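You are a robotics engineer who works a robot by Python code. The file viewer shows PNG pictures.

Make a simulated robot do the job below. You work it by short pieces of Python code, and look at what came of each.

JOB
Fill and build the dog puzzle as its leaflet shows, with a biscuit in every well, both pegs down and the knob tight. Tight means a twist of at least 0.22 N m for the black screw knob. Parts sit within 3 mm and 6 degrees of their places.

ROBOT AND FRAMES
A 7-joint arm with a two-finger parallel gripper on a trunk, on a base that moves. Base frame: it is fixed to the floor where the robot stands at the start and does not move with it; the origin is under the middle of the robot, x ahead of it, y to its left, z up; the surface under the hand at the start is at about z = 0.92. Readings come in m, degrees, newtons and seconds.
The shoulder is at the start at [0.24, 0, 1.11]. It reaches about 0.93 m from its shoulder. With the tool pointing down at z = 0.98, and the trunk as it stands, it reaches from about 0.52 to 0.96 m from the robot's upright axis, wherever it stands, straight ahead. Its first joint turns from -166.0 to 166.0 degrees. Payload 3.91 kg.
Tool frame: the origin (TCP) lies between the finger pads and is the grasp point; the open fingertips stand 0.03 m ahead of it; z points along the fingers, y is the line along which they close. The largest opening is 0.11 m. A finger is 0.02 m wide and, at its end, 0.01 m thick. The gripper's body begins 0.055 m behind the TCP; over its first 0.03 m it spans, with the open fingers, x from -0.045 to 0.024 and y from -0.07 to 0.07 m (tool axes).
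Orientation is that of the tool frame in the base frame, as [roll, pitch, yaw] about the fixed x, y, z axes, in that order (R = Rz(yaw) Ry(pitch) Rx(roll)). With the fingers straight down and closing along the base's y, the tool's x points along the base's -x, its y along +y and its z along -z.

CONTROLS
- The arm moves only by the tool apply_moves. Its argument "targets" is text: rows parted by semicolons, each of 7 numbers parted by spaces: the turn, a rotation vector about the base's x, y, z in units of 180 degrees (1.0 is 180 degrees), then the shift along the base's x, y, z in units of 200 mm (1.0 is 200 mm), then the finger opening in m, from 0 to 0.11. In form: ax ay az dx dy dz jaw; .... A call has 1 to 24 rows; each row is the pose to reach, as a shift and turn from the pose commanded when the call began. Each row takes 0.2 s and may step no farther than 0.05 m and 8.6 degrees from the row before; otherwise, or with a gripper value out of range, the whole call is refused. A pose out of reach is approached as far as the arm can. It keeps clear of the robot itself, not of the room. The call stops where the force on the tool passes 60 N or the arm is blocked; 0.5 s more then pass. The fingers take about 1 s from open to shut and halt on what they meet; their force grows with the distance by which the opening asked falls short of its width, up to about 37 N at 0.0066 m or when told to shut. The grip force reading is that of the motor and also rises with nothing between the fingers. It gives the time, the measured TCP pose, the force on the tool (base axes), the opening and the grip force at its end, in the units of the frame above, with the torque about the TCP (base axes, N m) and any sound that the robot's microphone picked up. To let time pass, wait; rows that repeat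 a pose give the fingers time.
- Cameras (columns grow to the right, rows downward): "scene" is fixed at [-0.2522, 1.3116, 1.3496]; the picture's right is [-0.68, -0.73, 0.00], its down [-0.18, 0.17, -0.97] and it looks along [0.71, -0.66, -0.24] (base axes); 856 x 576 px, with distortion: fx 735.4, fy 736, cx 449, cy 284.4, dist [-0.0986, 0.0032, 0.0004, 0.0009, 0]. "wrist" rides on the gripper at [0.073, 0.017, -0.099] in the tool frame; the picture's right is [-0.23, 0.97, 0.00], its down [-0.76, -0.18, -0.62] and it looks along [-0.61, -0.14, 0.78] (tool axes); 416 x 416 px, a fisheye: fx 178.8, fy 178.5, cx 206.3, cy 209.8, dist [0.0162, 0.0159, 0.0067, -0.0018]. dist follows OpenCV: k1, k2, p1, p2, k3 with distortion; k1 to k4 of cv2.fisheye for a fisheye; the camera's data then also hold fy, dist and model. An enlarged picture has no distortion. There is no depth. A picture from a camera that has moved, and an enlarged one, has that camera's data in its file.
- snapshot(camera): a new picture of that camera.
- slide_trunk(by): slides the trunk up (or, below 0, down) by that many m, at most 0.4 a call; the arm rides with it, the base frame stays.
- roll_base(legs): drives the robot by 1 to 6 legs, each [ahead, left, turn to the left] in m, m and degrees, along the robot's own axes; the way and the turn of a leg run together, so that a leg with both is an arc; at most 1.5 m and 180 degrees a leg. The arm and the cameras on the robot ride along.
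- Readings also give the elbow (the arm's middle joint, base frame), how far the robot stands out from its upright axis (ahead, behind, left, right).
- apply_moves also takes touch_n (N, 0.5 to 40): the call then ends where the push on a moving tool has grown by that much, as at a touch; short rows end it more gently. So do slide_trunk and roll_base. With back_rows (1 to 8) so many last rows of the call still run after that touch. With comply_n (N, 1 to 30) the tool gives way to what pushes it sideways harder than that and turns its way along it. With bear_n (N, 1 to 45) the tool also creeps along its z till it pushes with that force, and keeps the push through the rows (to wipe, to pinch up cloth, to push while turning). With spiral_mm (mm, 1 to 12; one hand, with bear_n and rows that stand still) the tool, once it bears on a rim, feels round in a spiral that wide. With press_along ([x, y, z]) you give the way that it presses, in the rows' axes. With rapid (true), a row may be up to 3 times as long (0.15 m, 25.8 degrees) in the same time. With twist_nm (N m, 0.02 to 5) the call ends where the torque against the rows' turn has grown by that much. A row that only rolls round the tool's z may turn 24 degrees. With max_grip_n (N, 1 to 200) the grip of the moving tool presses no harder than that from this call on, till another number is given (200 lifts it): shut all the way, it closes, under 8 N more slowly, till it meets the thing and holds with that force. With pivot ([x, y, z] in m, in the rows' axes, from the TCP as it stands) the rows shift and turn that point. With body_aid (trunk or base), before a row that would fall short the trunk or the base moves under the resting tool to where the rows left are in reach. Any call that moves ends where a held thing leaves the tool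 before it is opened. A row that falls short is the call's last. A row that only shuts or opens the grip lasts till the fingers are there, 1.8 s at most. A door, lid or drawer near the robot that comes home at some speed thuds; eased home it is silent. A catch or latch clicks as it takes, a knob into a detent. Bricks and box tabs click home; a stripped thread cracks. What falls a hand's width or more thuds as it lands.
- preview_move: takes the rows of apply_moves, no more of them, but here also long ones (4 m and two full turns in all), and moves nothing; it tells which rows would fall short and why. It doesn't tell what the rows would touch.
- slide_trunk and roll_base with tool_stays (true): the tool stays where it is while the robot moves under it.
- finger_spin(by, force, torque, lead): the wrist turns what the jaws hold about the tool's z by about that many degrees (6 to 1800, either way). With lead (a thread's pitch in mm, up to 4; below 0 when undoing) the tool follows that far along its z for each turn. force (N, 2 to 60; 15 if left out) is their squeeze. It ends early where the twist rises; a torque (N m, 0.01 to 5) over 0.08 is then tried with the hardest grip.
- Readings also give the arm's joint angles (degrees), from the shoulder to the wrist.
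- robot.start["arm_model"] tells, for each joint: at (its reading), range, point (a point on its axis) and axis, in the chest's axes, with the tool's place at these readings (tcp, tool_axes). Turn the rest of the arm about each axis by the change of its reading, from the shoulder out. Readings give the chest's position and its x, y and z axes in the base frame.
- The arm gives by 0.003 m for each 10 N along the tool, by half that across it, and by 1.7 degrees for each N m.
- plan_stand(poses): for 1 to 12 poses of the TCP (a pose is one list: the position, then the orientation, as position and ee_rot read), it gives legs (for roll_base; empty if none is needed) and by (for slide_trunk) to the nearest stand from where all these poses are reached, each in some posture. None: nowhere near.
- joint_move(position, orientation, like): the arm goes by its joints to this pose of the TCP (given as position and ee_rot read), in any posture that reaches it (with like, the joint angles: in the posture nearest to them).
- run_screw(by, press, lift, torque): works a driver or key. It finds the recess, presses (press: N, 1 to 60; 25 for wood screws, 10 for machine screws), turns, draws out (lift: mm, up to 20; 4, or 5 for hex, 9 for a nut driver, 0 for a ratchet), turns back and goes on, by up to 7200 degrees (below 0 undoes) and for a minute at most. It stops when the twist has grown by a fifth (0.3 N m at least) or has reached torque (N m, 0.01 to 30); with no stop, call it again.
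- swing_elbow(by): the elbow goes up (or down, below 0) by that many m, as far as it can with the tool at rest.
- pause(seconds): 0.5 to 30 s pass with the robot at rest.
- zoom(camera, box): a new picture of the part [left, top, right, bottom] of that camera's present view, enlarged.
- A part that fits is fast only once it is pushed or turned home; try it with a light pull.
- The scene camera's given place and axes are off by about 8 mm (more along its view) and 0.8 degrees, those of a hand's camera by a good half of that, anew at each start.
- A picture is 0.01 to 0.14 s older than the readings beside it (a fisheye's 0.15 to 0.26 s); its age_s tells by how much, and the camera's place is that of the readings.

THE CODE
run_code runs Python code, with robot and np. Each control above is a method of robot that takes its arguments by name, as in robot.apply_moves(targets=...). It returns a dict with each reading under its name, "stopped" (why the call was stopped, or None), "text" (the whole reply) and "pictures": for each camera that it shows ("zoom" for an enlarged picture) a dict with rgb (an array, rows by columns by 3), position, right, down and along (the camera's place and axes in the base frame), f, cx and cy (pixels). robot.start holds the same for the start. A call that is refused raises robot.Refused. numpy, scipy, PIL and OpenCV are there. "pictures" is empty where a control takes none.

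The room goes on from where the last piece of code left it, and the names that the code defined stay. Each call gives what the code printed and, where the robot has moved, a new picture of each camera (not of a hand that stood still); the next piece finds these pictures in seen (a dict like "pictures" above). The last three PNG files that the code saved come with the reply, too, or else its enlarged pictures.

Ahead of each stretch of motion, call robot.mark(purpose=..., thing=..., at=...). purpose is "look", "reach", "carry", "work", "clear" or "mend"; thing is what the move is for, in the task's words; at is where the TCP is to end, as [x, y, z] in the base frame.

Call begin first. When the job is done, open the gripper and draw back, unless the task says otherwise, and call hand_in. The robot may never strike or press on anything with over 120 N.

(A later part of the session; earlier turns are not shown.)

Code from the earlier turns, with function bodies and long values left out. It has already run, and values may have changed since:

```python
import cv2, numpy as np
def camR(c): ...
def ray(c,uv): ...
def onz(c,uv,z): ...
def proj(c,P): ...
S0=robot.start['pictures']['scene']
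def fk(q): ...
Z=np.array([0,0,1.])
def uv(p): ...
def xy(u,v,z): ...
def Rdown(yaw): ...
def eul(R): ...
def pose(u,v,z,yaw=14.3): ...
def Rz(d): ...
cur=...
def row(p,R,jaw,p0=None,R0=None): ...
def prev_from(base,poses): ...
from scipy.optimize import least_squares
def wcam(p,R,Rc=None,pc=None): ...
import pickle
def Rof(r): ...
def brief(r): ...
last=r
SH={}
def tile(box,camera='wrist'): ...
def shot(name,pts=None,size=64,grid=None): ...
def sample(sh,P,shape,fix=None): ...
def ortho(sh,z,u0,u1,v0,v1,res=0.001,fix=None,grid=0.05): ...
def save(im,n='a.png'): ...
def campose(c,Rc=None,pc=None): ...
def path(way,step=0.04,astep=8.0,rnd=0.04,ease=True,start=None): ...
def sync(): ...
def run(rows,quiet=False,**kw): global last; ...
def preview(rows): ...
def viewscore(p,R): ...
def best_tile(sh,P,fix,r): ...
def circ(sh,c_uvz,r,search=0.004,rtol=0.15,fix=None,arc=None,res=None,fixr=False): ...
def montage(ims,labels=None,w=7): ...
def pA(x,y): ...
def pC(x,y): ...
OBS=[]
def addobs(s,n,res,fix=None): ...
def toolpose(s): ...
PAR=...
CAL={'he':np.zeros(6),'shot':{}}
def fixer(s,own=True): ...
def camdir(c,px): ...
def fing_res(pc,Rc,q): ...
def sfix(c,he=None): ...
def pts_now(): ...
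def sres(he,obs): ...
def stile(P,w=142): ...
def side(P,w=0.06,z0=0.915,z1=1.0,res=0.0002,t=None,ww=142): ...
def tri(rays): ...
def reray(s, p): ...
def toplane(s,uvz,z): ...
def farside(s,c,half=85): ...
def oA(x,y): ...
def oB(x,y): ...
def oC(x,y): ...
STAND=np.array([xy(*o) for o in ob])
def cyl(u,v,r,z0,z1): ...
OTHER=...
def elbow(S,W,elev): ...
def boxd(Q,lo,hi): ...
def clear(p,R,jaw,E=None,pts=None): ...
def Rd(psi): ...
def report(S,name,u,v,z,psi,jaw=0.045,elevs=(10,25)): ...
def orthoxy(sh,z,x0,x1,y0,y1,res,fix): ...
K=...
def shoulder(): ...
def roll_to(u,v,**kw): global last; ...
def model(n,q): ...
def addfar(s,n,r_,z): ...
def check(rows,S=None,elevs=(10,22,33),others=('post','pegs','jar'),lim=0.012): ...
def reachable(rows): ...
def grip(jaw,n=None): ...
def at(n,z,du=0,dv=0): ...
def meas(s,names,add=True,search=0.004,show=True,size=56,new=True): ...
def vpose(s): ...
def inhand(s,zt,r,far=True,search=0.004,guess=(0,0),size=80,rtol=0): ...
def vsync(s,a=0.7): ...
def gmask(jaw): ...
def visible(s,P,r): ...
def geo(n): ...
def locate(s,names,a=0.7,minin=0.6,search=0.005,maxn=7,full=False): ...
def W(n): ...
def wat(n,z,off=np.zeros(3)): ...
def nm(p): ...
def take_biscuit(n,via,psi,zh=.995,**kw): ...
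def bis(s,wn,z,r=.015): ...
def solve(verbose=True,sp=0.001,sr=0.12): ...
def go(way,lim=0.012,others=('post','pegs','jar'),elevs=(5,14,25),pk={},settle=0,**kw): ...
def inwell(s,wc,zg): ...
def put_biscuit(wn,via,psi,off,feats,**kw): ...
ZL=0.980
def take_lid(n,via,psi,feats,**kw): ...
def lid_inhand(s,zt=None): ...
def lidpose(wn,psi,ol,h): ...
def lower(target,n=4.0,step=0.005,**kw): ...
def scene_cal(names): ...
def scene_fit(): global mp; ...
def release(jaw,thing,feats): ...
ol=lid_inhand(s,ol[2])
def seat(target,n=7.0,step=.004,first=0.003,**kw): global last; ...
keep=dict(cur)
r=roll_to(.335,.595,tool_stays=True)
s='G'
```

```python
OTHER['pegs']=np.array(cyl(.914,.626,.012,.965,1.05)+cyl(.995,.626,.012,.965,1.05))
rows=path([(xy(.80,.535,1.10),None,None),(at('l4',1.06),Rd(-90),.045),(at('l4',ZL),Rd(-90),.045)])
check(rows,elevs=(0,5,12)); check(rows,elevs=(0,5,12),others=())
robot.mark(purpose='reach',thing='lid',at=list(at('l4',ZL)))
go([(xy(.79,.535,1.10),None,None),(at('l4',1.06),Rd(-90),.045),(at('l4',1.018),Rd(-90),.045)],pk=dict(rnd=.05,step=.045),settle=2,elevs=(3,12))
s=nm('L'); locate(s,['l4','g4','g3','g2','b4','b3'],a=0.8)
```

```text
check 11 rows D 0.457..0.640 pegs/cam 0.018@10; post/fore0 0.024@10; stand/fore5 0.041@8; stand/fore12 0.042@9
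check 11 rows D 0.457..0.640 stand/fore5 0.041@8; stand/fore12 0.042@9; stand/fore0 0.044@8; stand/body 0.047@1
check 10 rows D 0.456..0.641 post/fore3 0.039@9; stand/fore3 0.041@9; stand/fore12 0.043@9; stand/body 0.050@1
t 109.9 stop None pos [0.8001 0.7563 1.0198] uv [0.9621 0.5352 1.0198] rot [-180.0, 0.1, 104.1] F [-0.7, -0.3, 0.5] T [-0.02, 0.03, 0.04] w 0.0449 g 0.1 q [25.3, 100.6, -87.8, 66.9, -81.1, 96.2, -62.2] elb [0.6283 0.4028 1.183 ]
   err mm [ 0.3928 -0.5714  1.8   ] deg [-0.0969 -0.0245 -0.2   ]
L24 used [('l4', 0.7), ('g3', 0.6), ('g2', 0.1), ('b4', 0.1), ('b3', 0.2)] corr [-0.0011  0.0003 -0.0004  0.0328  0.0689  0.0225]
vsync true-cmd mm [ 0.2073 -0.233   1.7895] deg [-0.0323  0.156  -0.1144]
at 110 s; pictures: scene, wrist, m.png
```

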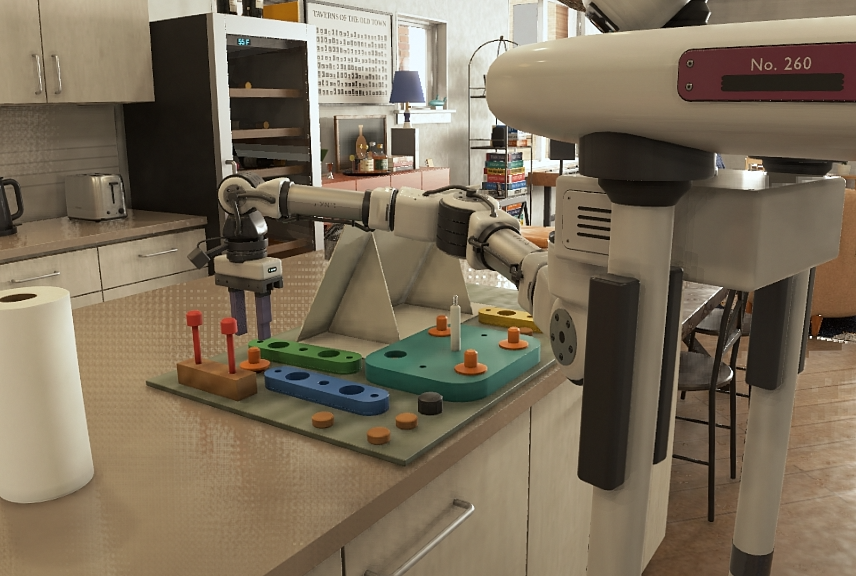

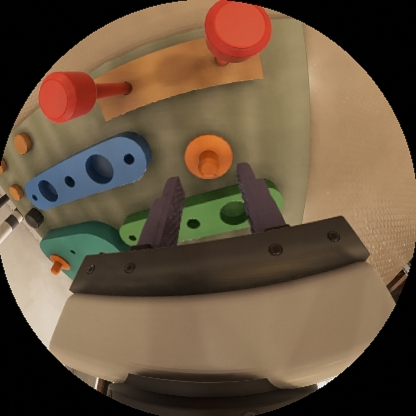

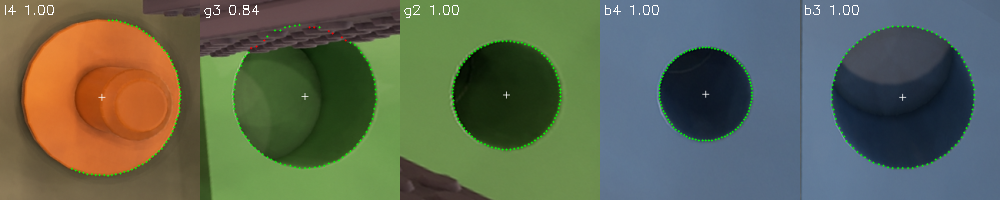

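```python
sP=s; PEG={}
ims=[]
for n,g in [('p1',(.914,.626,1.05)),('p2',(.995,.626,1.05))]:
    shot(sP,pts=[xy(*g)],size=110); fx=fixer(sP)
    res=circ(SH[sP],g,.0095,search=.006,rtol=.12,fix=fx); ims.append(res['dbg'])
    t=stile(xy(*g),100); rs=circ({'w':S0,'tiles':[t]},g,.0095,search=.008,rtol=.1,fix=sfix); ims.append(rs['dbg'])
    C=fx(SH[sP]['w'])['position']; C2=sfix(S0)['position']
    P,e=tri([(C,xy(*res['c'])-C),(C2,xy(*rs['c'])-C2)]); print(n,res['c'],res['r'],res['inl'],rs['c'],rs['r'],rs['inl'],'->',uv(P),e); PEG[n]=uv(P)
save(montage(ims),'p.png')
go([(at('l4',ZL),Rd(-90),.04)],pk=dict(step=.02),settle=1,elevs=(6,12))
r=grip(0.0,20); assert 0.016<r['grip_width']<0.022
sl=nm('P'); locate(sl,['g4','g3','g2','b4','b3'],a=0.3); ol=lid_inhand(sl)
robot.mark(purpose='carry',thing='lid',at=list(lidpose('wFL',-90,ol,0)))
go([(at('l4',1.045),None,None),(xy(.80,.52,1.055),None,None),(lidpose('wFL',-90,ol,.045),None,None),(lidpose('wFL',-90,ol,.012),Rd(-90),0.0)],pk=dict(rnd=.04,step=.045),settle=2,elevs=(6,12,20))
s=nm('H'); locate(s,['hL','g0','g1','b1','b2'],a=0); p,R=vpose(s); print('true-cmd',uv(p-cur['p'])*1000); ol=lid_inhand(s,ol[2]); print('lid centre - well',(uv(p+R@ol)-W('wFL'))*1000)
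```

```text
p1 [0.9141 0.6253 1.05  ] 0.00847516490770751 0.8555555555555555 [0.9064 0.6312 1.05  ] 0.009084977895608163 0.7555555555555555 -> [0.9123 0.626  1.0479] [np.float64(0.0001243080626036009), np.float64(0.0001243080626036118)]
p2 [0.9903 0.6252 1.05  ] 0.009763677982063842 0.6 [0.9862 0.6304 1.05  ] 0.008733733468143297 0.7222222222222222 -> [0.991  0.6261 1.0482] [np.float64(0.00044304211126176834), np.float64(0.000443042111261876)]
check 2 rows D 0.633..0.636 pegs/cam 0.018@1; stand/fore6 0.041@0; stand/fore12 0.042@0; pegs/flange 0.051@1
t 111.1 stop None pos [0.7992 0.7578 0.9789] uv [0.9616 0.5369 0.9789] rot [-179.9, 0.1, 104.1] F [-0.7, 0.5, -0.3] T [-0.02, -0.03, 0.0] w 0.0403 g 0.1 q [26.1, 97.7, -89.7, 69.2, -82.9, 93.1, -61.1] elb [0.6311 0.3923 1.1605]
   err mm [-0.5072  0.9286 -1.1   ] deg [-0.1215  0.0724 -0.2001]
t 112.6 stop None pos [0.7993 0.7577 0.9791] uv [0.9617 0.5368 0.9791] rot [-180.0, 0.1, 104.1] F [-0.2, 0.3, 1.3] T [0.0, 0.01, -0.01] w 0.0186 g 18.2 q [26.1, 97.7, -89.7, 69.2, -82.9, 93.0, -61.1] elb [0.6311 0.3923 1.1605]
   err mm [-0.4072  0.8286 -0.9   ] deg [-0.0969 -0.0245 -0.2   ]
P25 used [('b4', 0.3), ('b3', 0.3)] corr [-0.0004 -0.0001  0.     -0.0008  0.0034  0.0271]
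vsync true-cmd mm [-0.7589  0.7205 -0.2162] deg [-0.11    0.1191 -0.1459]
lid in hand mm disc [-0.5352 -0.1412 41.9044] 1.00 knob top [-1.4835 -0.2183 10.9054] r 0.0070 0.69
check 9 rows D 0.473..0.636 post/body 0.024@8; stand/body 0.031@6; stand/fore6 0.040@0; stand/fore12 0.042@0
t 114.9 stop None pos [0.6323 0.5885 1.0121] uv [0.7581 0.4141 1.0121] rot [179.8, -0.2, 104.2] F [0.7, 0.3, 0.3] T [0.01, 0.02, 0.01] w 0.0186 g 17.7 q [65.1, 99.0, -80.6, 109.7, -78.3, 95.4, -58.5] elb [0.4339 0.2585 1.1791]
   err mm [-0.3639 -3.0766 -1.7456] deg [ 0.2431 -0.1446 -0.1003]
H26 used [('hL', 0.2), ('g0', 0.4), ('g1', 0.3)] corr [-0.0012 -0.0005  0.0001 -0.0093  0.0331  0.0159]
true-cmd [-1.8955 -2.3645 -1.3835]
lid in hand mm disc [-0.5983 -0.0735 41.9022] 1.00 knob top [-1.5441 -0.1707 10.9009] r 0.0070 0.69
lid centre - well [-1.7738 -2.2807 10.6168]
at 115 s; pictures: scene, wrist, p.png, m.png, h.png
```

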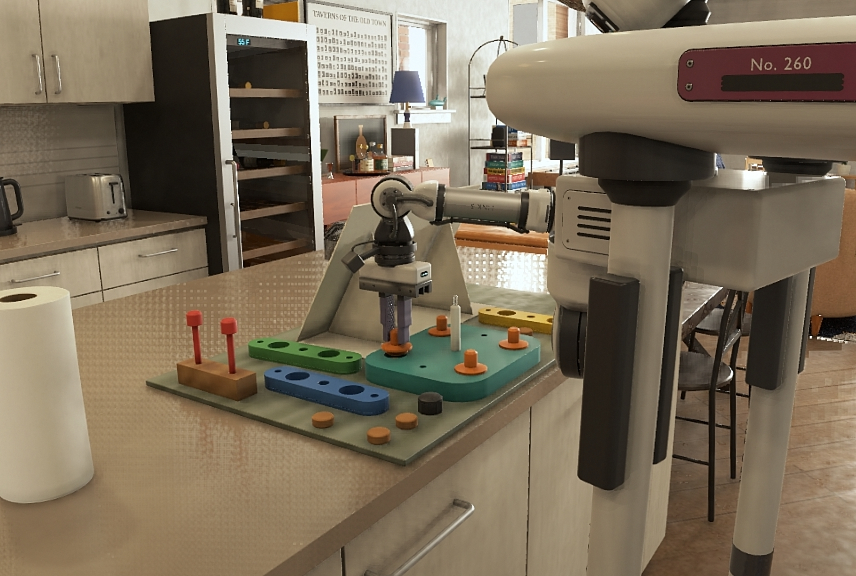

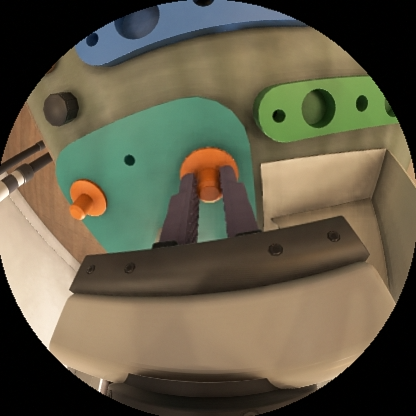

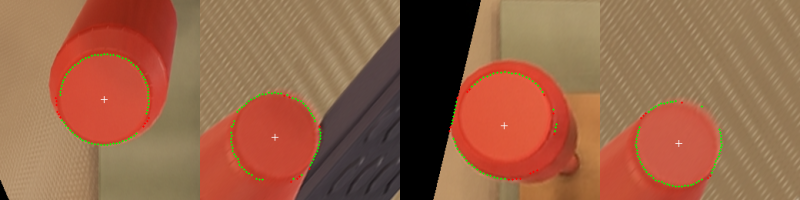

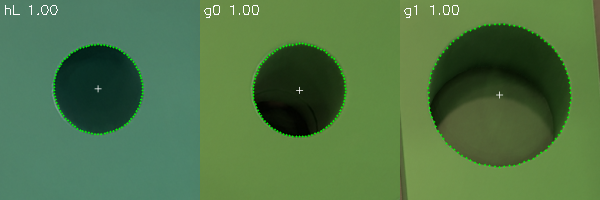

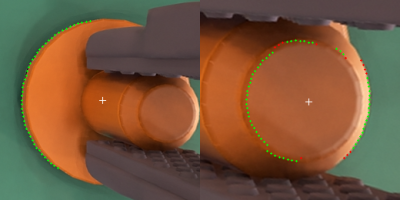

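```python
vsync(s,0.85)
r=seat(lidpose('wFL',-90,ol,-.004),R=Rd(-90),first=.001,n=6)
print('h',r['position'][2]-lidpose('wFL',-90,ol,0)[2])
save(side(xy(*W('wFL')),w=0.07,z0=.945,z1=1.0,res=0.0001,ww=100),'a.png')
```

```text
vsync true-cmd mm [-1.8955 -2.3645 -1.3835] deg [ 0.2009 -0.0748 -0.0815]
t 116.6 stop stopped in row 5: the force on the tool changed by as much as was asked; the commanded pose now lies on the row's line, as far along as the tool got pos [0.6337 0.5918 1.0008] uv [0.7602 0.4169 1.0008] rot [180.0, 0.1, 104.2] F [0.3, -0.8, 0.2] T [0.01, -0.01, 0.0] w 0.0186 g 17.6 q [64.6, 98.4, -81.8, 110.0, -79.4, 94.7, -57.9] elb [0.4356 0.2605 1.1692]
["joints allow a turn about the tool's z of: [240.0, -110.0]", "stopped in row 5: the force on the tool changed by as much as was asked; the commanded pose now lies on the row's line, as far along as the tool got"]
h -0.0010434433832740009
at 117 s; pictures: scene, wrist, a.png
```

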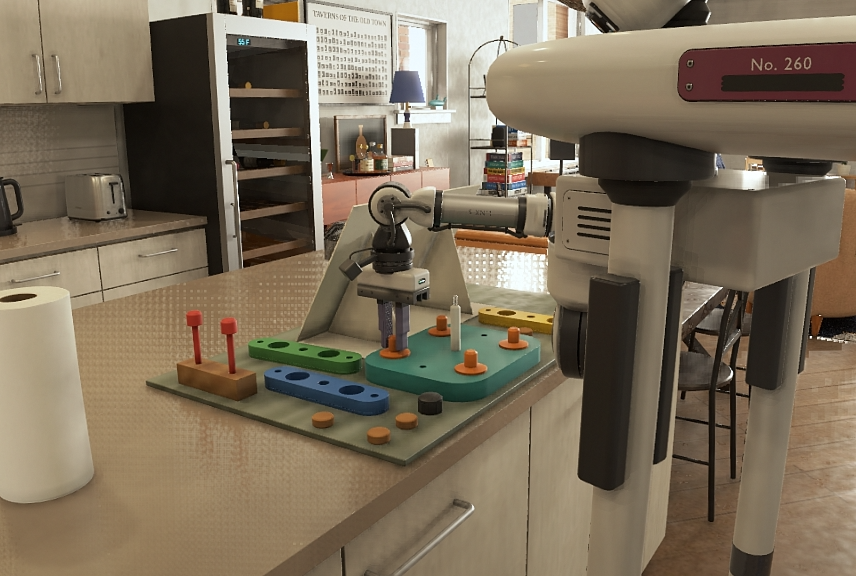

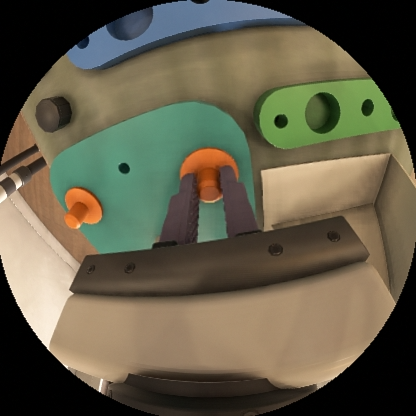

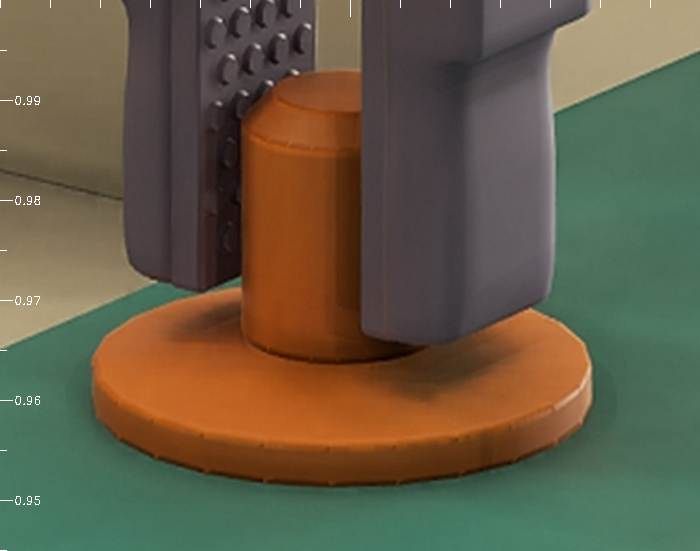

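```python
release(.04,'lid',['hL','g0','g1'])
_model1=model
def model(n,q):
    if n[0]=='m' and n in q: return xy(q[n][0],q[n][1],q['zm'][0])
    if n[0] in 'BYGC' and len(n)==2:
        o=q['p'+n[0]]; t=np.radians(o[2]); d=[-q['d'][0],-q['e'][0],0,q['e'][0],q['d'][0]][int(n[1])]
        return xy(o[0]-d*np.sin(t),o[1]+d*np.cos(t),o[3])
    return _model1(n,q)
_geo0=geo
def geo(n):
    if n[0]=='m': return uv(pts_now()(n)),.025,True
    if n[0] in 'BYGC': return uv(pts_now()(n)),{'0':.0062,'4':.0062,'1':.0189,'3':.0189,'2':.0086}[n[1]],False
    return _geo0(n)
for n in ['NL','NR','FL','FR']: PAR['m'+n]=list(W('w'+n)[:2])
PAR['zm']=[PAR['zb'][0]+.0042]
b=PAR['blu']; ZB=PAR['zbar'][0]+.021
robot.mark(purpose='reach',thing='blue bar',at=list(xy(b[0],b[1],ZB)))
go([(cur['p']+.05*Z,Rd(-88),.045),(xy(b[0]-.005,b[1]-.01,1.06),None,None),(xy(b[0],b[1],ZB+.035),Rd(b[2]),.076)],pk=dict(rnd=.04,step=.045),settle=2,elevs=(6,12,20))
s=nm('L'); locate(s,['b0','b1','b2','b3','k8','k9','k10','hL','g0','g1'],a=0.8,maxn=10)
```

```text
t 117.3 stop None pos [0.6348 0.5937 1.0019] uv [0.7618 0.4185 1.0019] rot [-179.9, 0.2, 104.6] F [0.6, 0.0, -0.5] T [-0.02, -0.01, 0.0] w 0.0397 g 0.1 q [64.3, 98.4, -81.9, 109.8, -79.4, 94.7, -58.4] elb [0.4395 0.2591 1.1706]
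   err mm [2.2173 2.079  1.1   ] deg [-0.2186  0.0469  0.2998]
Q27 used [('hL', 0.2), ('g0', 0.5), ('g1', 0.3)] corr [-0.0003 -0.0001 -0.0001  0.0024  0.0015  0.0257]
vsync true-cmd mm [1.8692 1.3791 0.8419] deg [-0.1413  0.1283  0.3686]
check 14 rows D 0.463..0.480 stand/body 0.029@2; post/body 0.032@0; stand/wrist 0.046@0; stand/flange 0.052@0
t 120.6 stop None pos [0.6245 0.739  1.0074] uv [0.7877 0.5619 1.0074] rot [-180.0, -0.1, -165.9] F [-0.1, -0.5, 0.6] T [-0.02, -0.02, 0.02] w 0.0756 g 0.0 q [46.9, 98.7, -80.9, 111.3, -78.4, 95.2, -128.7] elb [0.537  0.3049 1.1749]
   err mm [ 0.6256  1.0505 -0.3032] deg [-0.0244  0.097  -0.0114]
L28 used [('b0', 0.5), ('b1', 0.3), ('b2', 0.6), ('b3', 0.4), ('k8', 2.0), ('hL', 0.3)] corr [ 0.0001 -0.0006  0.0003  0.0014  0.0652 -0.0929]
vsync true-cmd mm [0.5199 0.6859 0.569 ] deg [-0.0691  0.1173 -0.0612]
at 121 s; pictures: scene, wrist, m.png
```

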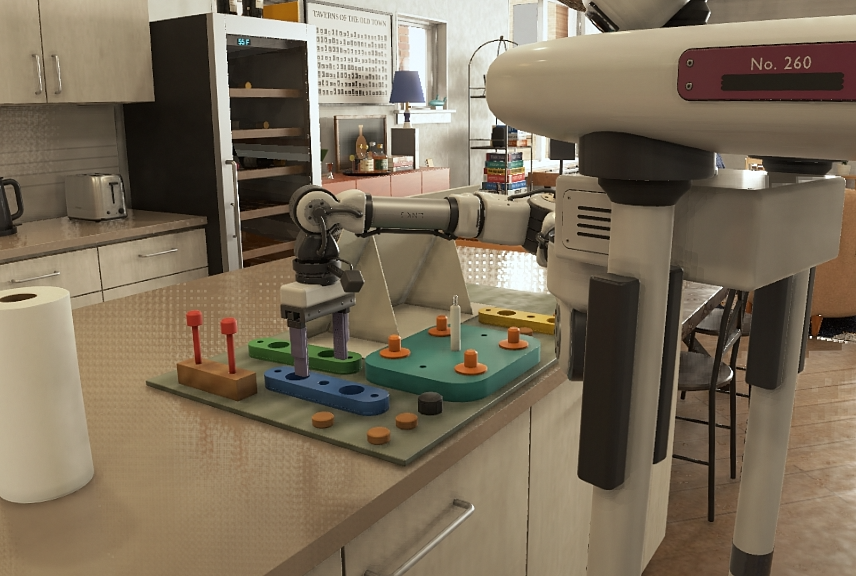

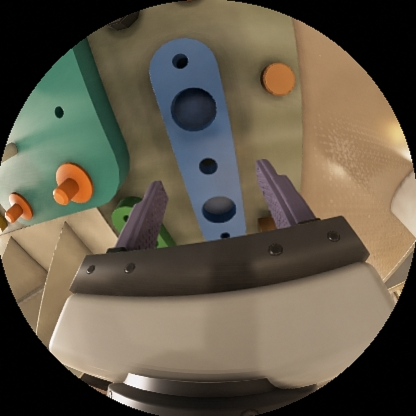

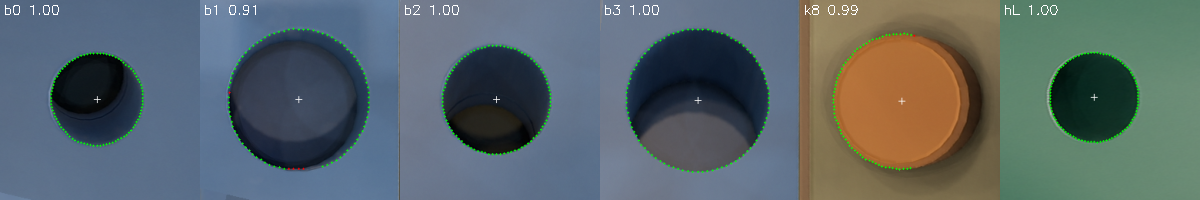

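```python
def bar_inhand(s,ob,ab,ds=(0,.054,.096,-.054,-.096),search=.003,lock_pitch=False):
    """ob: top centre of the bar, ab: its long axis, both in tool axes"""
    if s not in SH: shot(s)
    p,R=vpose(s); fx=fixer(s); c=fx(SH[s]['w']); C=c['position']; obs=[];ims=[];lb=[]
    for d in ds:
        r_={0:.0086,.054:.0189,.096:.0062}[abs(d)]; g=p+R@(ob+ab*d)
        if visible(s,g,r_)<0.7: continue
        q=proj(c,g+(r_+0.005)*np.array([[1,0,0],[-1,0,0],[0,1,0],[0,-1,0]])); shot(s,pts=[g],size=int(np.clip(np.ptp(q,axis=0).max()*1.15+6,44,130)))
        res=circ(SH[s],uv(g),r_,search=search,rtol=.04,fix=fx); ims.append(res['dbg']); lb.append('%.3f %.2f'%(d,res['inl']))
        if res['inl']>.6:
            v=xy(*res['c'])-C; obs.append((d,v/np.linalg.norm(v),r_/res['r']*np.linalg.norm(v),r_))
    o0=p+R@ob; a0=R@ab; yaw0=np.arctan2(a0[1],a0[0]); pit0=np.arcsin(a0[2])
    def ax(x): return np.array([np.cos(x[3])*np.cos(x[4]),np.sin(x[3])*np.cos(x[4]),np.sin(x[4])])
    def f(x):
        out=[[(x[4]-pit0)/np.radians(.05 if lock_pitch else .5),(x[2]-o0[2])/.002]]
        for d,v,dist,r_ in obs:
            w=x[:3]+ax(x)*d-C; n=np.linalg.norm(w); out+=[(w/n-v)*n/.00008,[(n-dist)/(n*.00008/r_)]]
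        return np.concatenate(out)
    sol=least_squares(f,np.r_[o0,yaw0,pit0],x_scale=[.001]*3+[.002]*2); x=sol.x
    ob2=R.T@(x[:3]-p); ab2=R.T@ax(x)
    print('bar in hand mm',ob2*1000,'axis',ab2,'| world',uv(x[:3]),'yaw %.2f pitch %.2f'%(np.degrees(x[3])-14.3,np.degrees(x[4])),'cost %.1f'%(2*sol.cost),[o[0] for o in obs])
    save(montage(ims,lb),'h.png'); return ob2,ab2
def addlids(s,names):
    for n in names:
        g,r_,_=geo(n)
        if visible(s,xy(*g),r_)<.7: continue
        shot(s,pts=[xy(*g)],size=90); res=circ(SH[s],g,.025,search=.003,rtol=0,fix=fixer(s),arc=farside(s,g,100),fixr=True)
        print(s,n,(res['c']-g)[:2]*1000,'%.2f'%res['inl'])
        if res['inl']>.65: addobs(s,n,res,fixer(s)); OBS[-1]['sig']=0.002
addlids(s,['mFL']); _=solve(False); b=PAR['blu']; ZB=PAR['zbar'][0]+.021
go([(xy(b[0],b[1],ZB),Rd(b[2]),.07)],pk=dict(step=.02),settle=1,elevs=(6,12))
r=grip(0.0,35); assert .05<r['grip_width']<.056
s=nm('P'); locate(s,['hL','k8','mFL'],a=0.3)
ob,ab=bar_inhand(s,np.array([0,0,.021]),np.array([1.,0,0]))
```

```text
L28 mFL [0.6733 0.7287] 0.70
BA cost 57.5 n 671 he [-0.005  -0.0027  0.0013  0.2513  0.3017  0.0465] base [ 0.687   0.3468 -0.1871] zb [0.96] zbar [0.9518]
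check 2 rows D 0.457..0.460 pegs/body 0.070@0; post/fore6 0.079@1; pegs/flange 0.094@1; post/fore12 0.103@1
t 121.5 stop None pos [0.6222 0.7376 0.9726] uv [0.7851 0.5611 0.9726] rot [179.7, 0.2, -165.9] F [-1.0, -0.6, 0.2] T [0.01, -0.01, 0.04] w 0.0696 g 0.2 q [47.6, 96.2, -84.3, 113.1, -82.1, 92.4, -128.3] elb [0.5345 0.299  1.1539]
   err mm [-1.9009 -0.5053 -0.1791] deg [ 0.3397 -0.1209 -0.0017]
t 122.9 stop None pos [0.6221 0.7376 0.9723] uv [0.785  0.5611 0.9723] rot [179.8, 0.2, -165.9] F [0.6, -0.2, -0.3] T [-0.02, -0.01, -0.01] w 0.0532 g 37.2 q [47.6, 96.2, -84.4, 113.1, -82.2, 92.4, -128.3] elb [0.5345 0.299  1.1539]
   err mm [-2.0009 -0.5053 -0.4791] deg [ 0.2427 -0.1452 -0.0018]
P29 used [('hL', 0.1), ('k8', 0.1)] corr [ 0.0006  0.0003 -0.0003  0.0113 -0.0075  0.0029]
vsync true-cmd mm [-0.7685 -0.0217 -0.3543] deg [ 0.0952 -0.2307 -0.0332]
bar in hand mm [-0.7481 -0.0049 20.5764] axis [ 1.     -0.001  -0.0043] | world [0.7871 0.5611 0.9519] yaw -180.17 pitch 0.02 cost 1.3 [0, 0.054, 0.096]
at 123 s; pictures: scene, wrist, m.png, h.png
```

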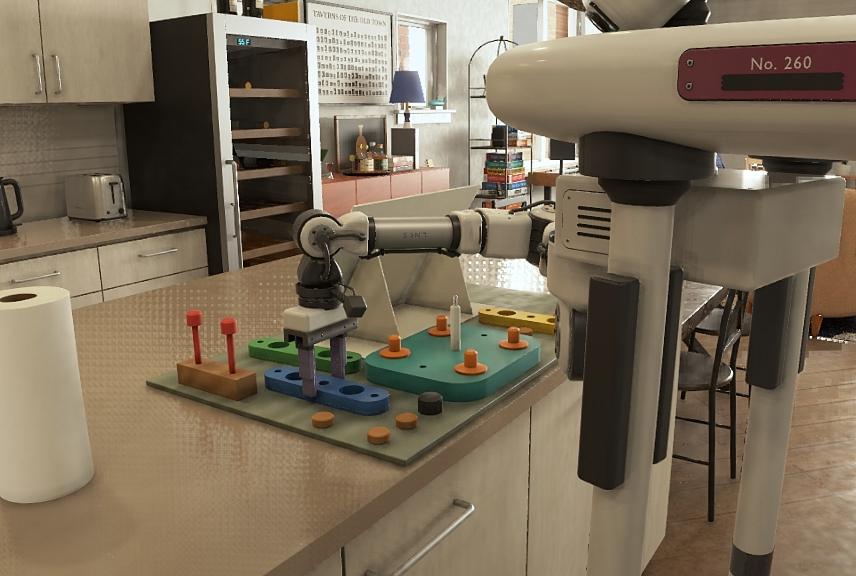

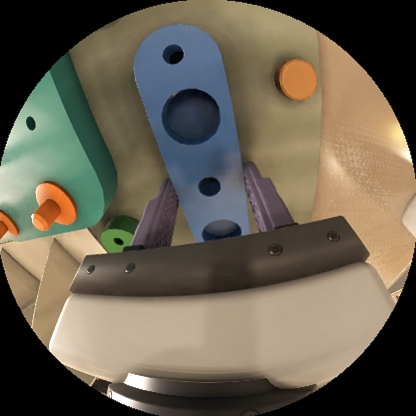

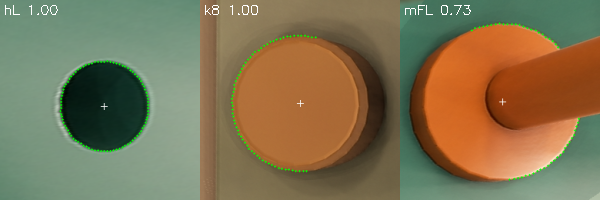

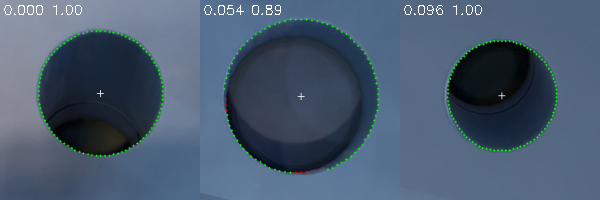

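```python
OBS[:]=[o for o in OBS]
OTHER['pegs']=np.array(cyl(.9123,.626,.012,.965,1.048)+cyl(.991,.626,.012,.965,1.048))
OTHER['post']=np.array(cyl(*PAR['base'][:2],.005,.96,1.053))
OTHER['lids']=np.array(sum([cyl(*W('w'+n)[:2],.01,.965,.991)+cyl(*W('w'+n)[:2],.025,.96,.964) for n in ['NL','NR','FL','FR']],[]))
def barframe(ab):
    y=np.array([0,1.,0]); y=y-ab*(ab@y); y/=np.linalg.norm(y); return np.array([ab,y,np.cross(ab,y)]).T   # columns: along, across, down
def barpose(ob,ab,u,v,ztop,yaw):
    """tool pose that puts the bar's top centre at (u,v,ztop), level, with ab pointing at yaw (counter frame)"""
    t=np.radians(yaw); a=xy(np.cos(t),np.sin(t),0); B=np.array([a,np.cross(-Z,a),-Z]).T
    R=B@barframe(ab).T; return xy(u,v,ztop)-R@ob,R
def checkheld(rows,ob,ab,th=.022,sets=('pegs','lids','post'),skip_last=0):
    Bf=barframe(ab); out={}
    for nm_,pts in [('stand',STAND)]+[(k,OTHER[k]) for k in sets]:
        ds=[]
        for p,R,j in rows[:len(rows)-skip_last]:
            Q=(pts-(p+R@ob))@(R@Bf); dx=np.maximum(np.abs(Q[:,0])-.089,0); dr=np.maximum(np.hypot(dx,Q[:,1])-.027,0); dz=np.maximum(np.maximum(-Q[:,2],Q[:,2]-th),0)
            ds.append(np.hypot(dr,dz).min())
        out[nm_]=(round(min(ds),3),int(np.argmin(ds)))
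    print('held',out); return min(v[0] for v in out.values())
def postpose(ob,ab,ztop,flip=False):
    b=PAR['base']; return barpose(ob,ab,b[0],b[1],ztop,b[2]+90+(180 if flip else 0))
TH=.022; ZB0=PAR['zb'][0]
pH,RH=postpose(ob,ab,1.058+TH); pF,_=postpose(ob,ab,ZB0+TH)
way=[(cur['p']+.05*Z,cur['R'],None),(xy(.76,.54,1.118),None,None),(pH+.02*Z,RH,None),(pH,RH,0.0)]
rows=path(way,rnd=.04,step=.04); assert checkheld(rows,ob,ab)>=0.004
robot.mark(purpose='carry',thing='blue bar',at=list(pF))
go(way,pk=dict(rnd=.04,step=.04),settle=2,elevs=(6,12,20),lim=0.005)
s=nm('H'); locate(s,['g0','g1','g2','wFL_'][:3]+['hL','k9','k10','k8','mFL','mNL'],a=0)
ob,ab=bar_inhand(s,ob,ab)
```

```text
held {'stand': (np.float64(0.069), 6), 'pegs': (np.float64(0.035), 0), 'lids': (np.float64(0.076), 14), 'post': (np.float64(0.005), 14)}
check 15 rows D 0.460..0.478 post/fing 0.020@14; stand/body 0.055@9; pegs/body 0.068@0; post/fore6 0.084@0
t 126.4 stop None pos [0.5805 0.5073 1.0996] uv [0.6878 0.3482 1.0996] rot [179.4, 0.5, 104.2] F [-0.5, 0.1, 0.0] T [0.02, 0.0, 0.0] w 0.0532 g 37.0 q [80.4, 109.4, -73.6, 110.0, -66.7, 97.6, -70.3] elb [0.3407 0.2623 1.2407]
   err mm [ 0.6049  0.7299 -0.9729] deg [-0.0974 -0.6432  0.1481]
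H30 used [('g0', 0.7), ('g1', 0.8), ('mFL', 1.1), ('mNL', 0.9)] corr [-0.0001 -0.      0.0005 -0.0041  0.0318  0.0396]
bar in hand mm [-0.8653  0.0252 21.0014] axis [ 1.     -0.0011 -0.0086] | world [0.6874 0.3473 1.08  ] yaw 89.92 pitch -0.03 cost 8.0 [0, 0.054, 0.096]
at 126 s; pictures: scene, wrist, m.png, h.png
```

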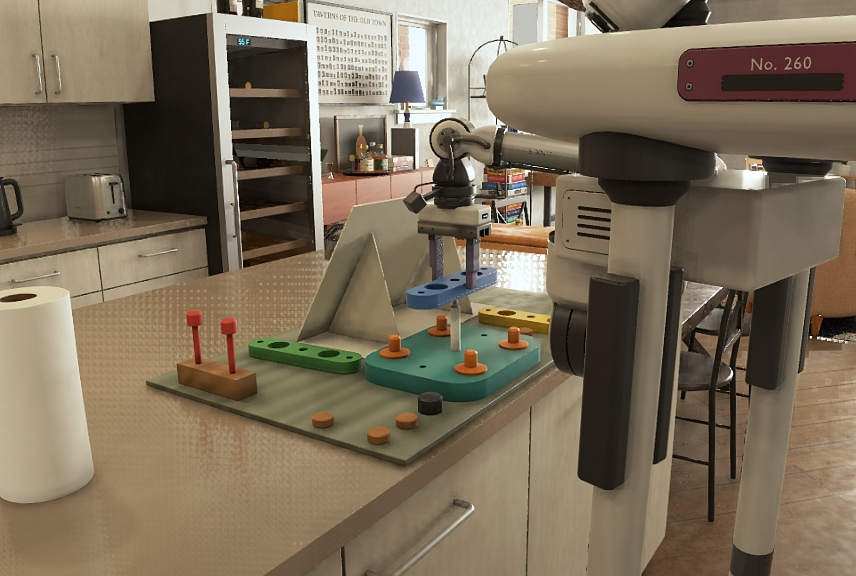

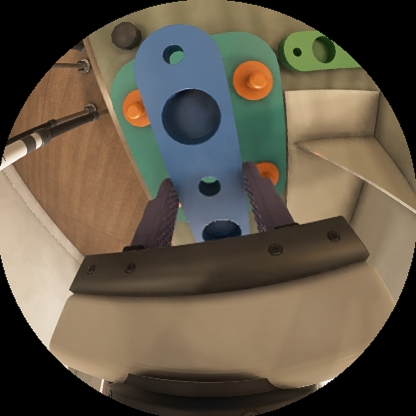

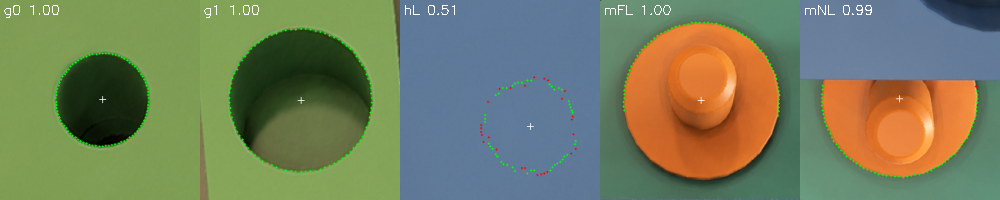

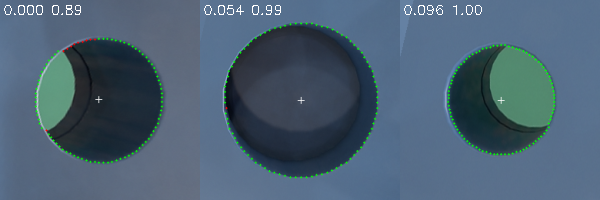

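```python
vsync(s,0.7)
def slide(pT,RT,n=8,step=.005,**kw):
    rows=path([(pT,RT,cur['jaw'])],step=step,ease=False)
    rows=rows+[rows[-1]]*kw.pop('settle',0)
    assert len(rows)<=24
    r=robot.apply_moves(targets='; '.join(row(*x) for x in rows),touch_n=n,**kw)
    global last; last=r; cur['p']=np.array(pT).copy(); cur['R']=RT
    if r['stopped']: cur['p'][2]=r['position'][2]
    brief(r); print('   err mm',uv(np.array(r['position'])-cur['p'])*1000); ex=[l for l in r['text'].split('\n') if l.split(':')[0] not in ('time','position','ee_rot','ft_force','wrist_torque','grip_width','grasp_force','joint angles','elbow','trunk travel left (down, up)','robot x, y, heading','stands out','chest position','chest axes')]
    print(ex); return r
p1,R1=postpose(ob,ab,ZB0+TH+.006)
r=slide(p1,R1,n=8,step=.005,comply_n=2)
s=nm('H'); locate(s,['g0','g1','mFL','mNL','mFR'],a=0)
ob,ab=bar_inhand(s,ob,ab)
```

```text
vsync true-cmd mm [0.2075 0.6877 0.4552] deg [-0.2741 -0.4041  0.105 ]
t 130.6 stop None pos [0.581  0.5068 1.0085] uv [0.6882 0.3476 1.0085] rot [179.8, 0.4, 104.1] F [0.8, 0.3, -2.9] T [0.03, -0.03, -0.01] w 0.0532 g 36.7 q [80.6, 103.1, -82.6, 115.8, -75.4, 90.7, -68.2] elb [0.3387 0.2498 1.1994]
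   err mm [ 1.1566 -0.2597 -0.4841]
["joints allow a turn about the tool's z of: [100.0, -100.0]"]
H31 used [] corr [0. 0. 0. 0. 0. 0.]
bar in hand mm [-0.8549 -0.0185 20.8342] axis [ 1.     -0.0005 -0.0063] | world [0.6877 0.3471 0.9874] yaw 89.81 pitch -0.00 cost 0.7 [0.054, 0.096]
at 131 s; pictures: scene, wrist, m.png, h.png
```

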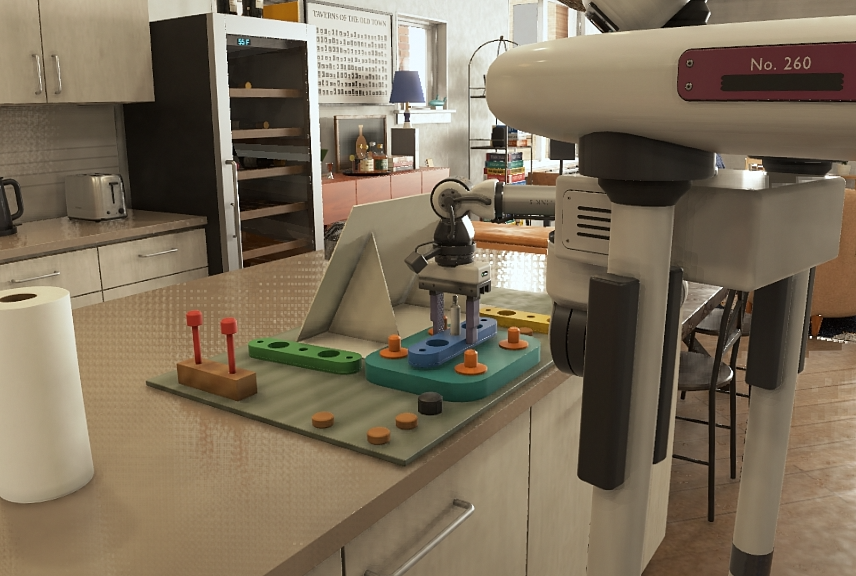

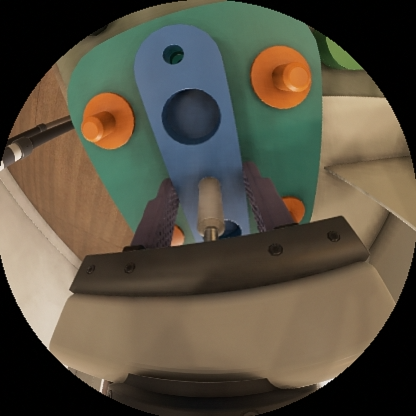

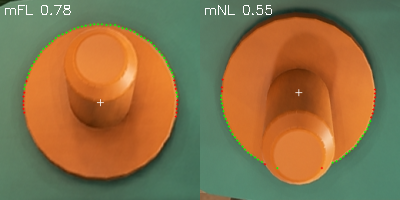

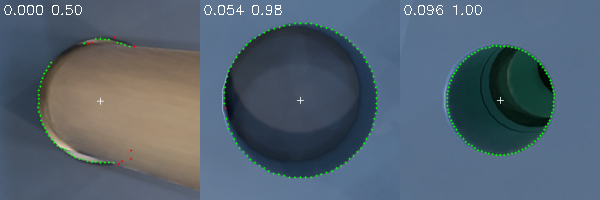

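```python
def overlay(s,c,circles,h=.012,res=.00006,size=48):
    shot(s,pts=[xy(*c)],size=size); sh={'w':SH[s]['w'],'tiles':SH[s]['tiles'][-1:]}
    im=ortho(sh,c[2],c[0]-h,c[0]+h,c[1]-h,c[1]+h,res,fix=fixer(s),grid=0)
    im=(255*(im/255.)**0.55).astype(np.uint8).copy()
    C=uv(fixer(s)(SH[s]['w'])['position'])
    for (cc,r_,col) in circles:
        k=(c[2]-C[2])/(cc[2]-C[2]); q=C+(np.array(cc)-C)*k
        for t in np.linspace(0,2*np.pi,40,endpoint=False):
            cv2.circle(im,(int(round((c[1]+h-q[1]-r_*k*np.sin(t))/res)),int(round((c[0]+h-q[0]-r_*k*np.cos(t))/res))),1,col,-1)
    return im
p,R=vpose(s); e=uv(p+R@(ob+ab*.096))
im=overlay(s,W('hL'),[(W('hL'),.0057,(255,0,0)),(e,.0062,(255,255,0)),(e-[0,0,TH],.0062,(255,0,255))])
save(im,'a.png')
for n in ['mFL','mNL']:
    g,_,_=geo(n); res=circ(SH[s],g,.025,search=.003,rtol=0.02,fix=fixer(s),arc=farside(s,g,110)); print(n,(res['c']-g)*1000,res['r'],res['inl'])
```

```text
mFL [-0.2421  0.0281  0.    ] 0.024581277138357158 1.0
mNL [1.9629 0.6744 0.    ] 0.02458319761026595 0.7837837837837838
at 131 s; pictures: a.png
```

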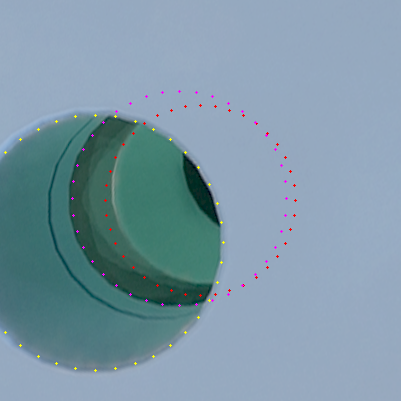

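```python
r=slide(cur['p']-.010*Z,cur['R'],n=6,step=.004,comply_n=2)
print('bar top',r['position'][2]-ob[2])
assert abs(r['position'][2]-ob[2]-(ZB0+TH))<.003
robot.mark(purpose='clear',thing='blue bar',at=list(cur['p']+.09*Z))
grip(.07)
PAR['pB']=[*PAR['base'][:2],PAR['base'][2],ZB0+TH]
s=nm('Q'); shot(s)
p,R=vpose(s); ob_,ab_=bar_inhand(s,ob,ab); e=uv(p+R@(ob_+ab_*.096))
save(overlay(s,W('hL'),[(W('hL'),.0057,(255,0,0)),(e,.0062,(255,255,0)),(e-[0,0,TH],.0062,(255,0,255))]),'a.png')
```

```text
t 131.9 stop stopped in row 3: the force on the tool changed by as much as was asked; the commanded pose now lies on the row's line, as far along as the tool got pos [0.5817 0.5075 1.0024] uv [0.689  0.3481 1.0024] rot [179.8, 0.3, 104.1] F [0.2, -0.1, -1.4] T [0.0, -0.03, 0.01] w 0.0532 g 37.1 q [80.6, 102.8, -83.3, 116.0, -76.0, 90.3, -68.1] elb [0.3413 0.2479 1.1961]
   err mm [2.0078 0.2457 0.    ]
["joints allow a turn about the tool's z of: [110.0, -100.0]", "stopped in row 3: the force on the tool changed by as much as was asked; the commanded pose now lies on the row's line, as far along as the tool got"]
bar top 0.9815657590402138
t 132.4 stop None pos [0.5816 0.5076 1.0024] uv [0.689  0.3482 1.0024] rot [179.8, 0.3, 104.1] F [0.2, -0.1, -0.3] T [0.0, -0.01, 0.0] w 0.0702 g 0.1 q [80.6, 102.8, -83.3, 116.1, -76.0, 90.3, -68.1] elb [0.3413 0.2479 1.1961]
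   err mm [1.7849 0.834  0.    ] deg [ 0.2379 -0.1465  0.0511]
bar in hand mm [-0.8928 -0.0111 20.9161] axis [ 1.     -0.0006 -0.0091] | world [0.6878 0.3464 0.9821] yaw 89.83 pitch 0.16 cost 1.0 [0, 0.054, 0.096]
at 132 s; pictures: scene, wrist, h.png, a.png
```

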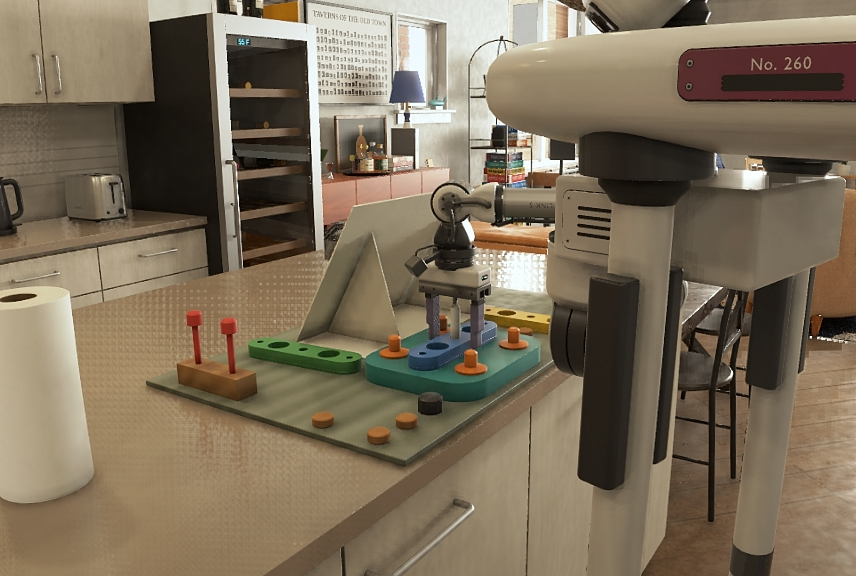

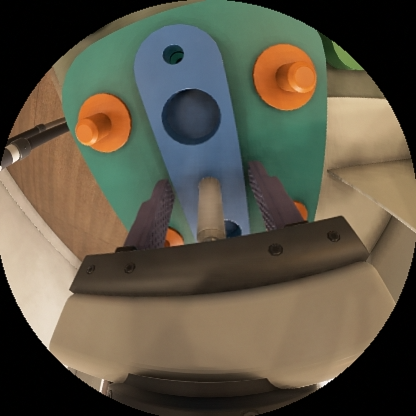

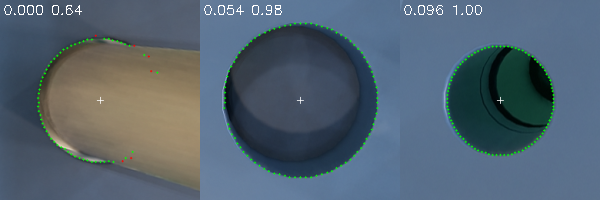

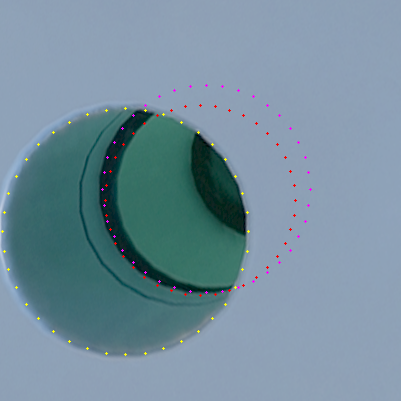

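```python
EL=(6,12,22)
up=cur['p'].copy(); up[2]=1.10
off=take_biscuit('k8',[(up,None,.07),(xy(.70,.50,1.10),None,None),(at('k8',1.04),None,None)],-90,zh=1.0,elevs=EL,lim=0.002)
put_biscuit('B1',[(at('k8',1.02),None,None),(xy(.70,.50,1.105),None,None),(xy(.687,.305,1.11),None,None)],-90,off,['B1','B0','B3','mNR','mFR'],elevs=EL,lim=0.008)
```

```text
check 12 rows D 0.390..0.459 post/body 0.028@0; post/fing 0.030@1; post/flange 0.038@0; post/fore6 0.084@11
t 135.3 stop None pos [0.5395 0.7991 0.963 ] uv [0.7202 0.6411 0.963 ] rot [180.0, 0.0, 104.2] F [-0.5, -0.8, 0.2] T [0.01, 0.0, 0.01] w 0.0486 g 0.0 q [43.5, 105.8, -88.6, 125.8, -76.3, 82.0, -23.0] elb [0.5515 0.3258 1.2109]
   err mm [ 0.0985  1.1657 -1.    ] deg [ 0.  -0.  -0.1]
t 137.1 stop None pos [0.54   0.7979 0.9644] uv [0.7203 0.6398 0.9644] rot [180.0, 0.0, 104.1] F [-0.8, 0.2, 0.3] T [0.03, 0.01, 0.0] w 0.029 g 9.5 q [43.6, 105.8, -88.4, 125.8, -76.2, 82.0, -23.0] elb [0.5469 0.3258 1.2082]
   err mm [ 0.5985 -0.0343  0.4   ] deg [ 0.  -0.  -0.2]
in hand mm [-0.7422  0.0282 22.8437] r 0.0150 inl 0.96
check 12 rows D 0.396..0.496 post/fing 0.027@8; post/body 0.044@11; post/flange 0.059@11; post/cam 0.071@11
t 140.0 stop None pos [0.5936 0.4549 1.0334] uv [0.6876 0.2942 1.0334] rot [179.8, -0.1, 104.4] F [0.2, 0.5, -0.2] T [-0.01, -0.03, -0.01] w 0.0291 g 9.8 q [81.7, 100.1, -78.5, 107.8, -76.7, 97.4, -76.5] elb [0.3298 0.2448 1.1828]
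   err mm [ 0.5219  0.7973 -0.791 ] deg [ 0.1464 -0.169   0.0998]
H34 used [('B0', 0.1), ('B3', 0.1)] corr [-0.0002  0.      0.0002  0.0035  0.0036  0.0318]
vsync true-cmd mm [-0.0628  0.7497 -0.1264] deg [ 0.095  -0.1417  0.0501]
check 2 rows D 0.477..0.479 post/body 0.029@1; post/fing 0.040@0; post/flange 0.042@1; post/cam 0.052@1
t 140.8 stop None pos [0.5934 0.4543 1.0136] uv [0.6872 0.2937 1.0136] rot [179.8, -0.1, 104.4] F [0.3, 0.0, 0.2] T [-0.03, -0.02, 0.02] w 0.0291 g 9.0 q [81.8, 98.7, -80.4, 108.6, -78.6, 96.0, -76.4] elb [0.3309 0.242  1.1731]
   err mm [ 0.3219  0.1973 -0.591 ] deg [ 0.1464 -0.169   0.0998]
t 141.6 stop None pos [0.5933 0.4543 1.0136] uv [0.6871 0.2937 1.0136] rot [179.8, -0.1, 104.4] F [0.7, 0.3, -0.3] T [0.04, -0.01, -0.01] w 0.0439 g 0.1 q [81.8, 98.7, -80.4, 108.6, -78.6, 96.0, -76.4] elb [0.3309 0.242  1.1731]
   err mm [ 0.2219  0.1973 -0.591 ] deg [ 0.1464 -0.169   0.0998]
rim [0.6868 0.2931 0.982 ] r 0.0189 inl 0.90 | biscuit off centre mm [ 0.4186 -0.1389] inl 0.94
at 142 s; pictures: scene, wrist, h.png, m.png, w.png
```

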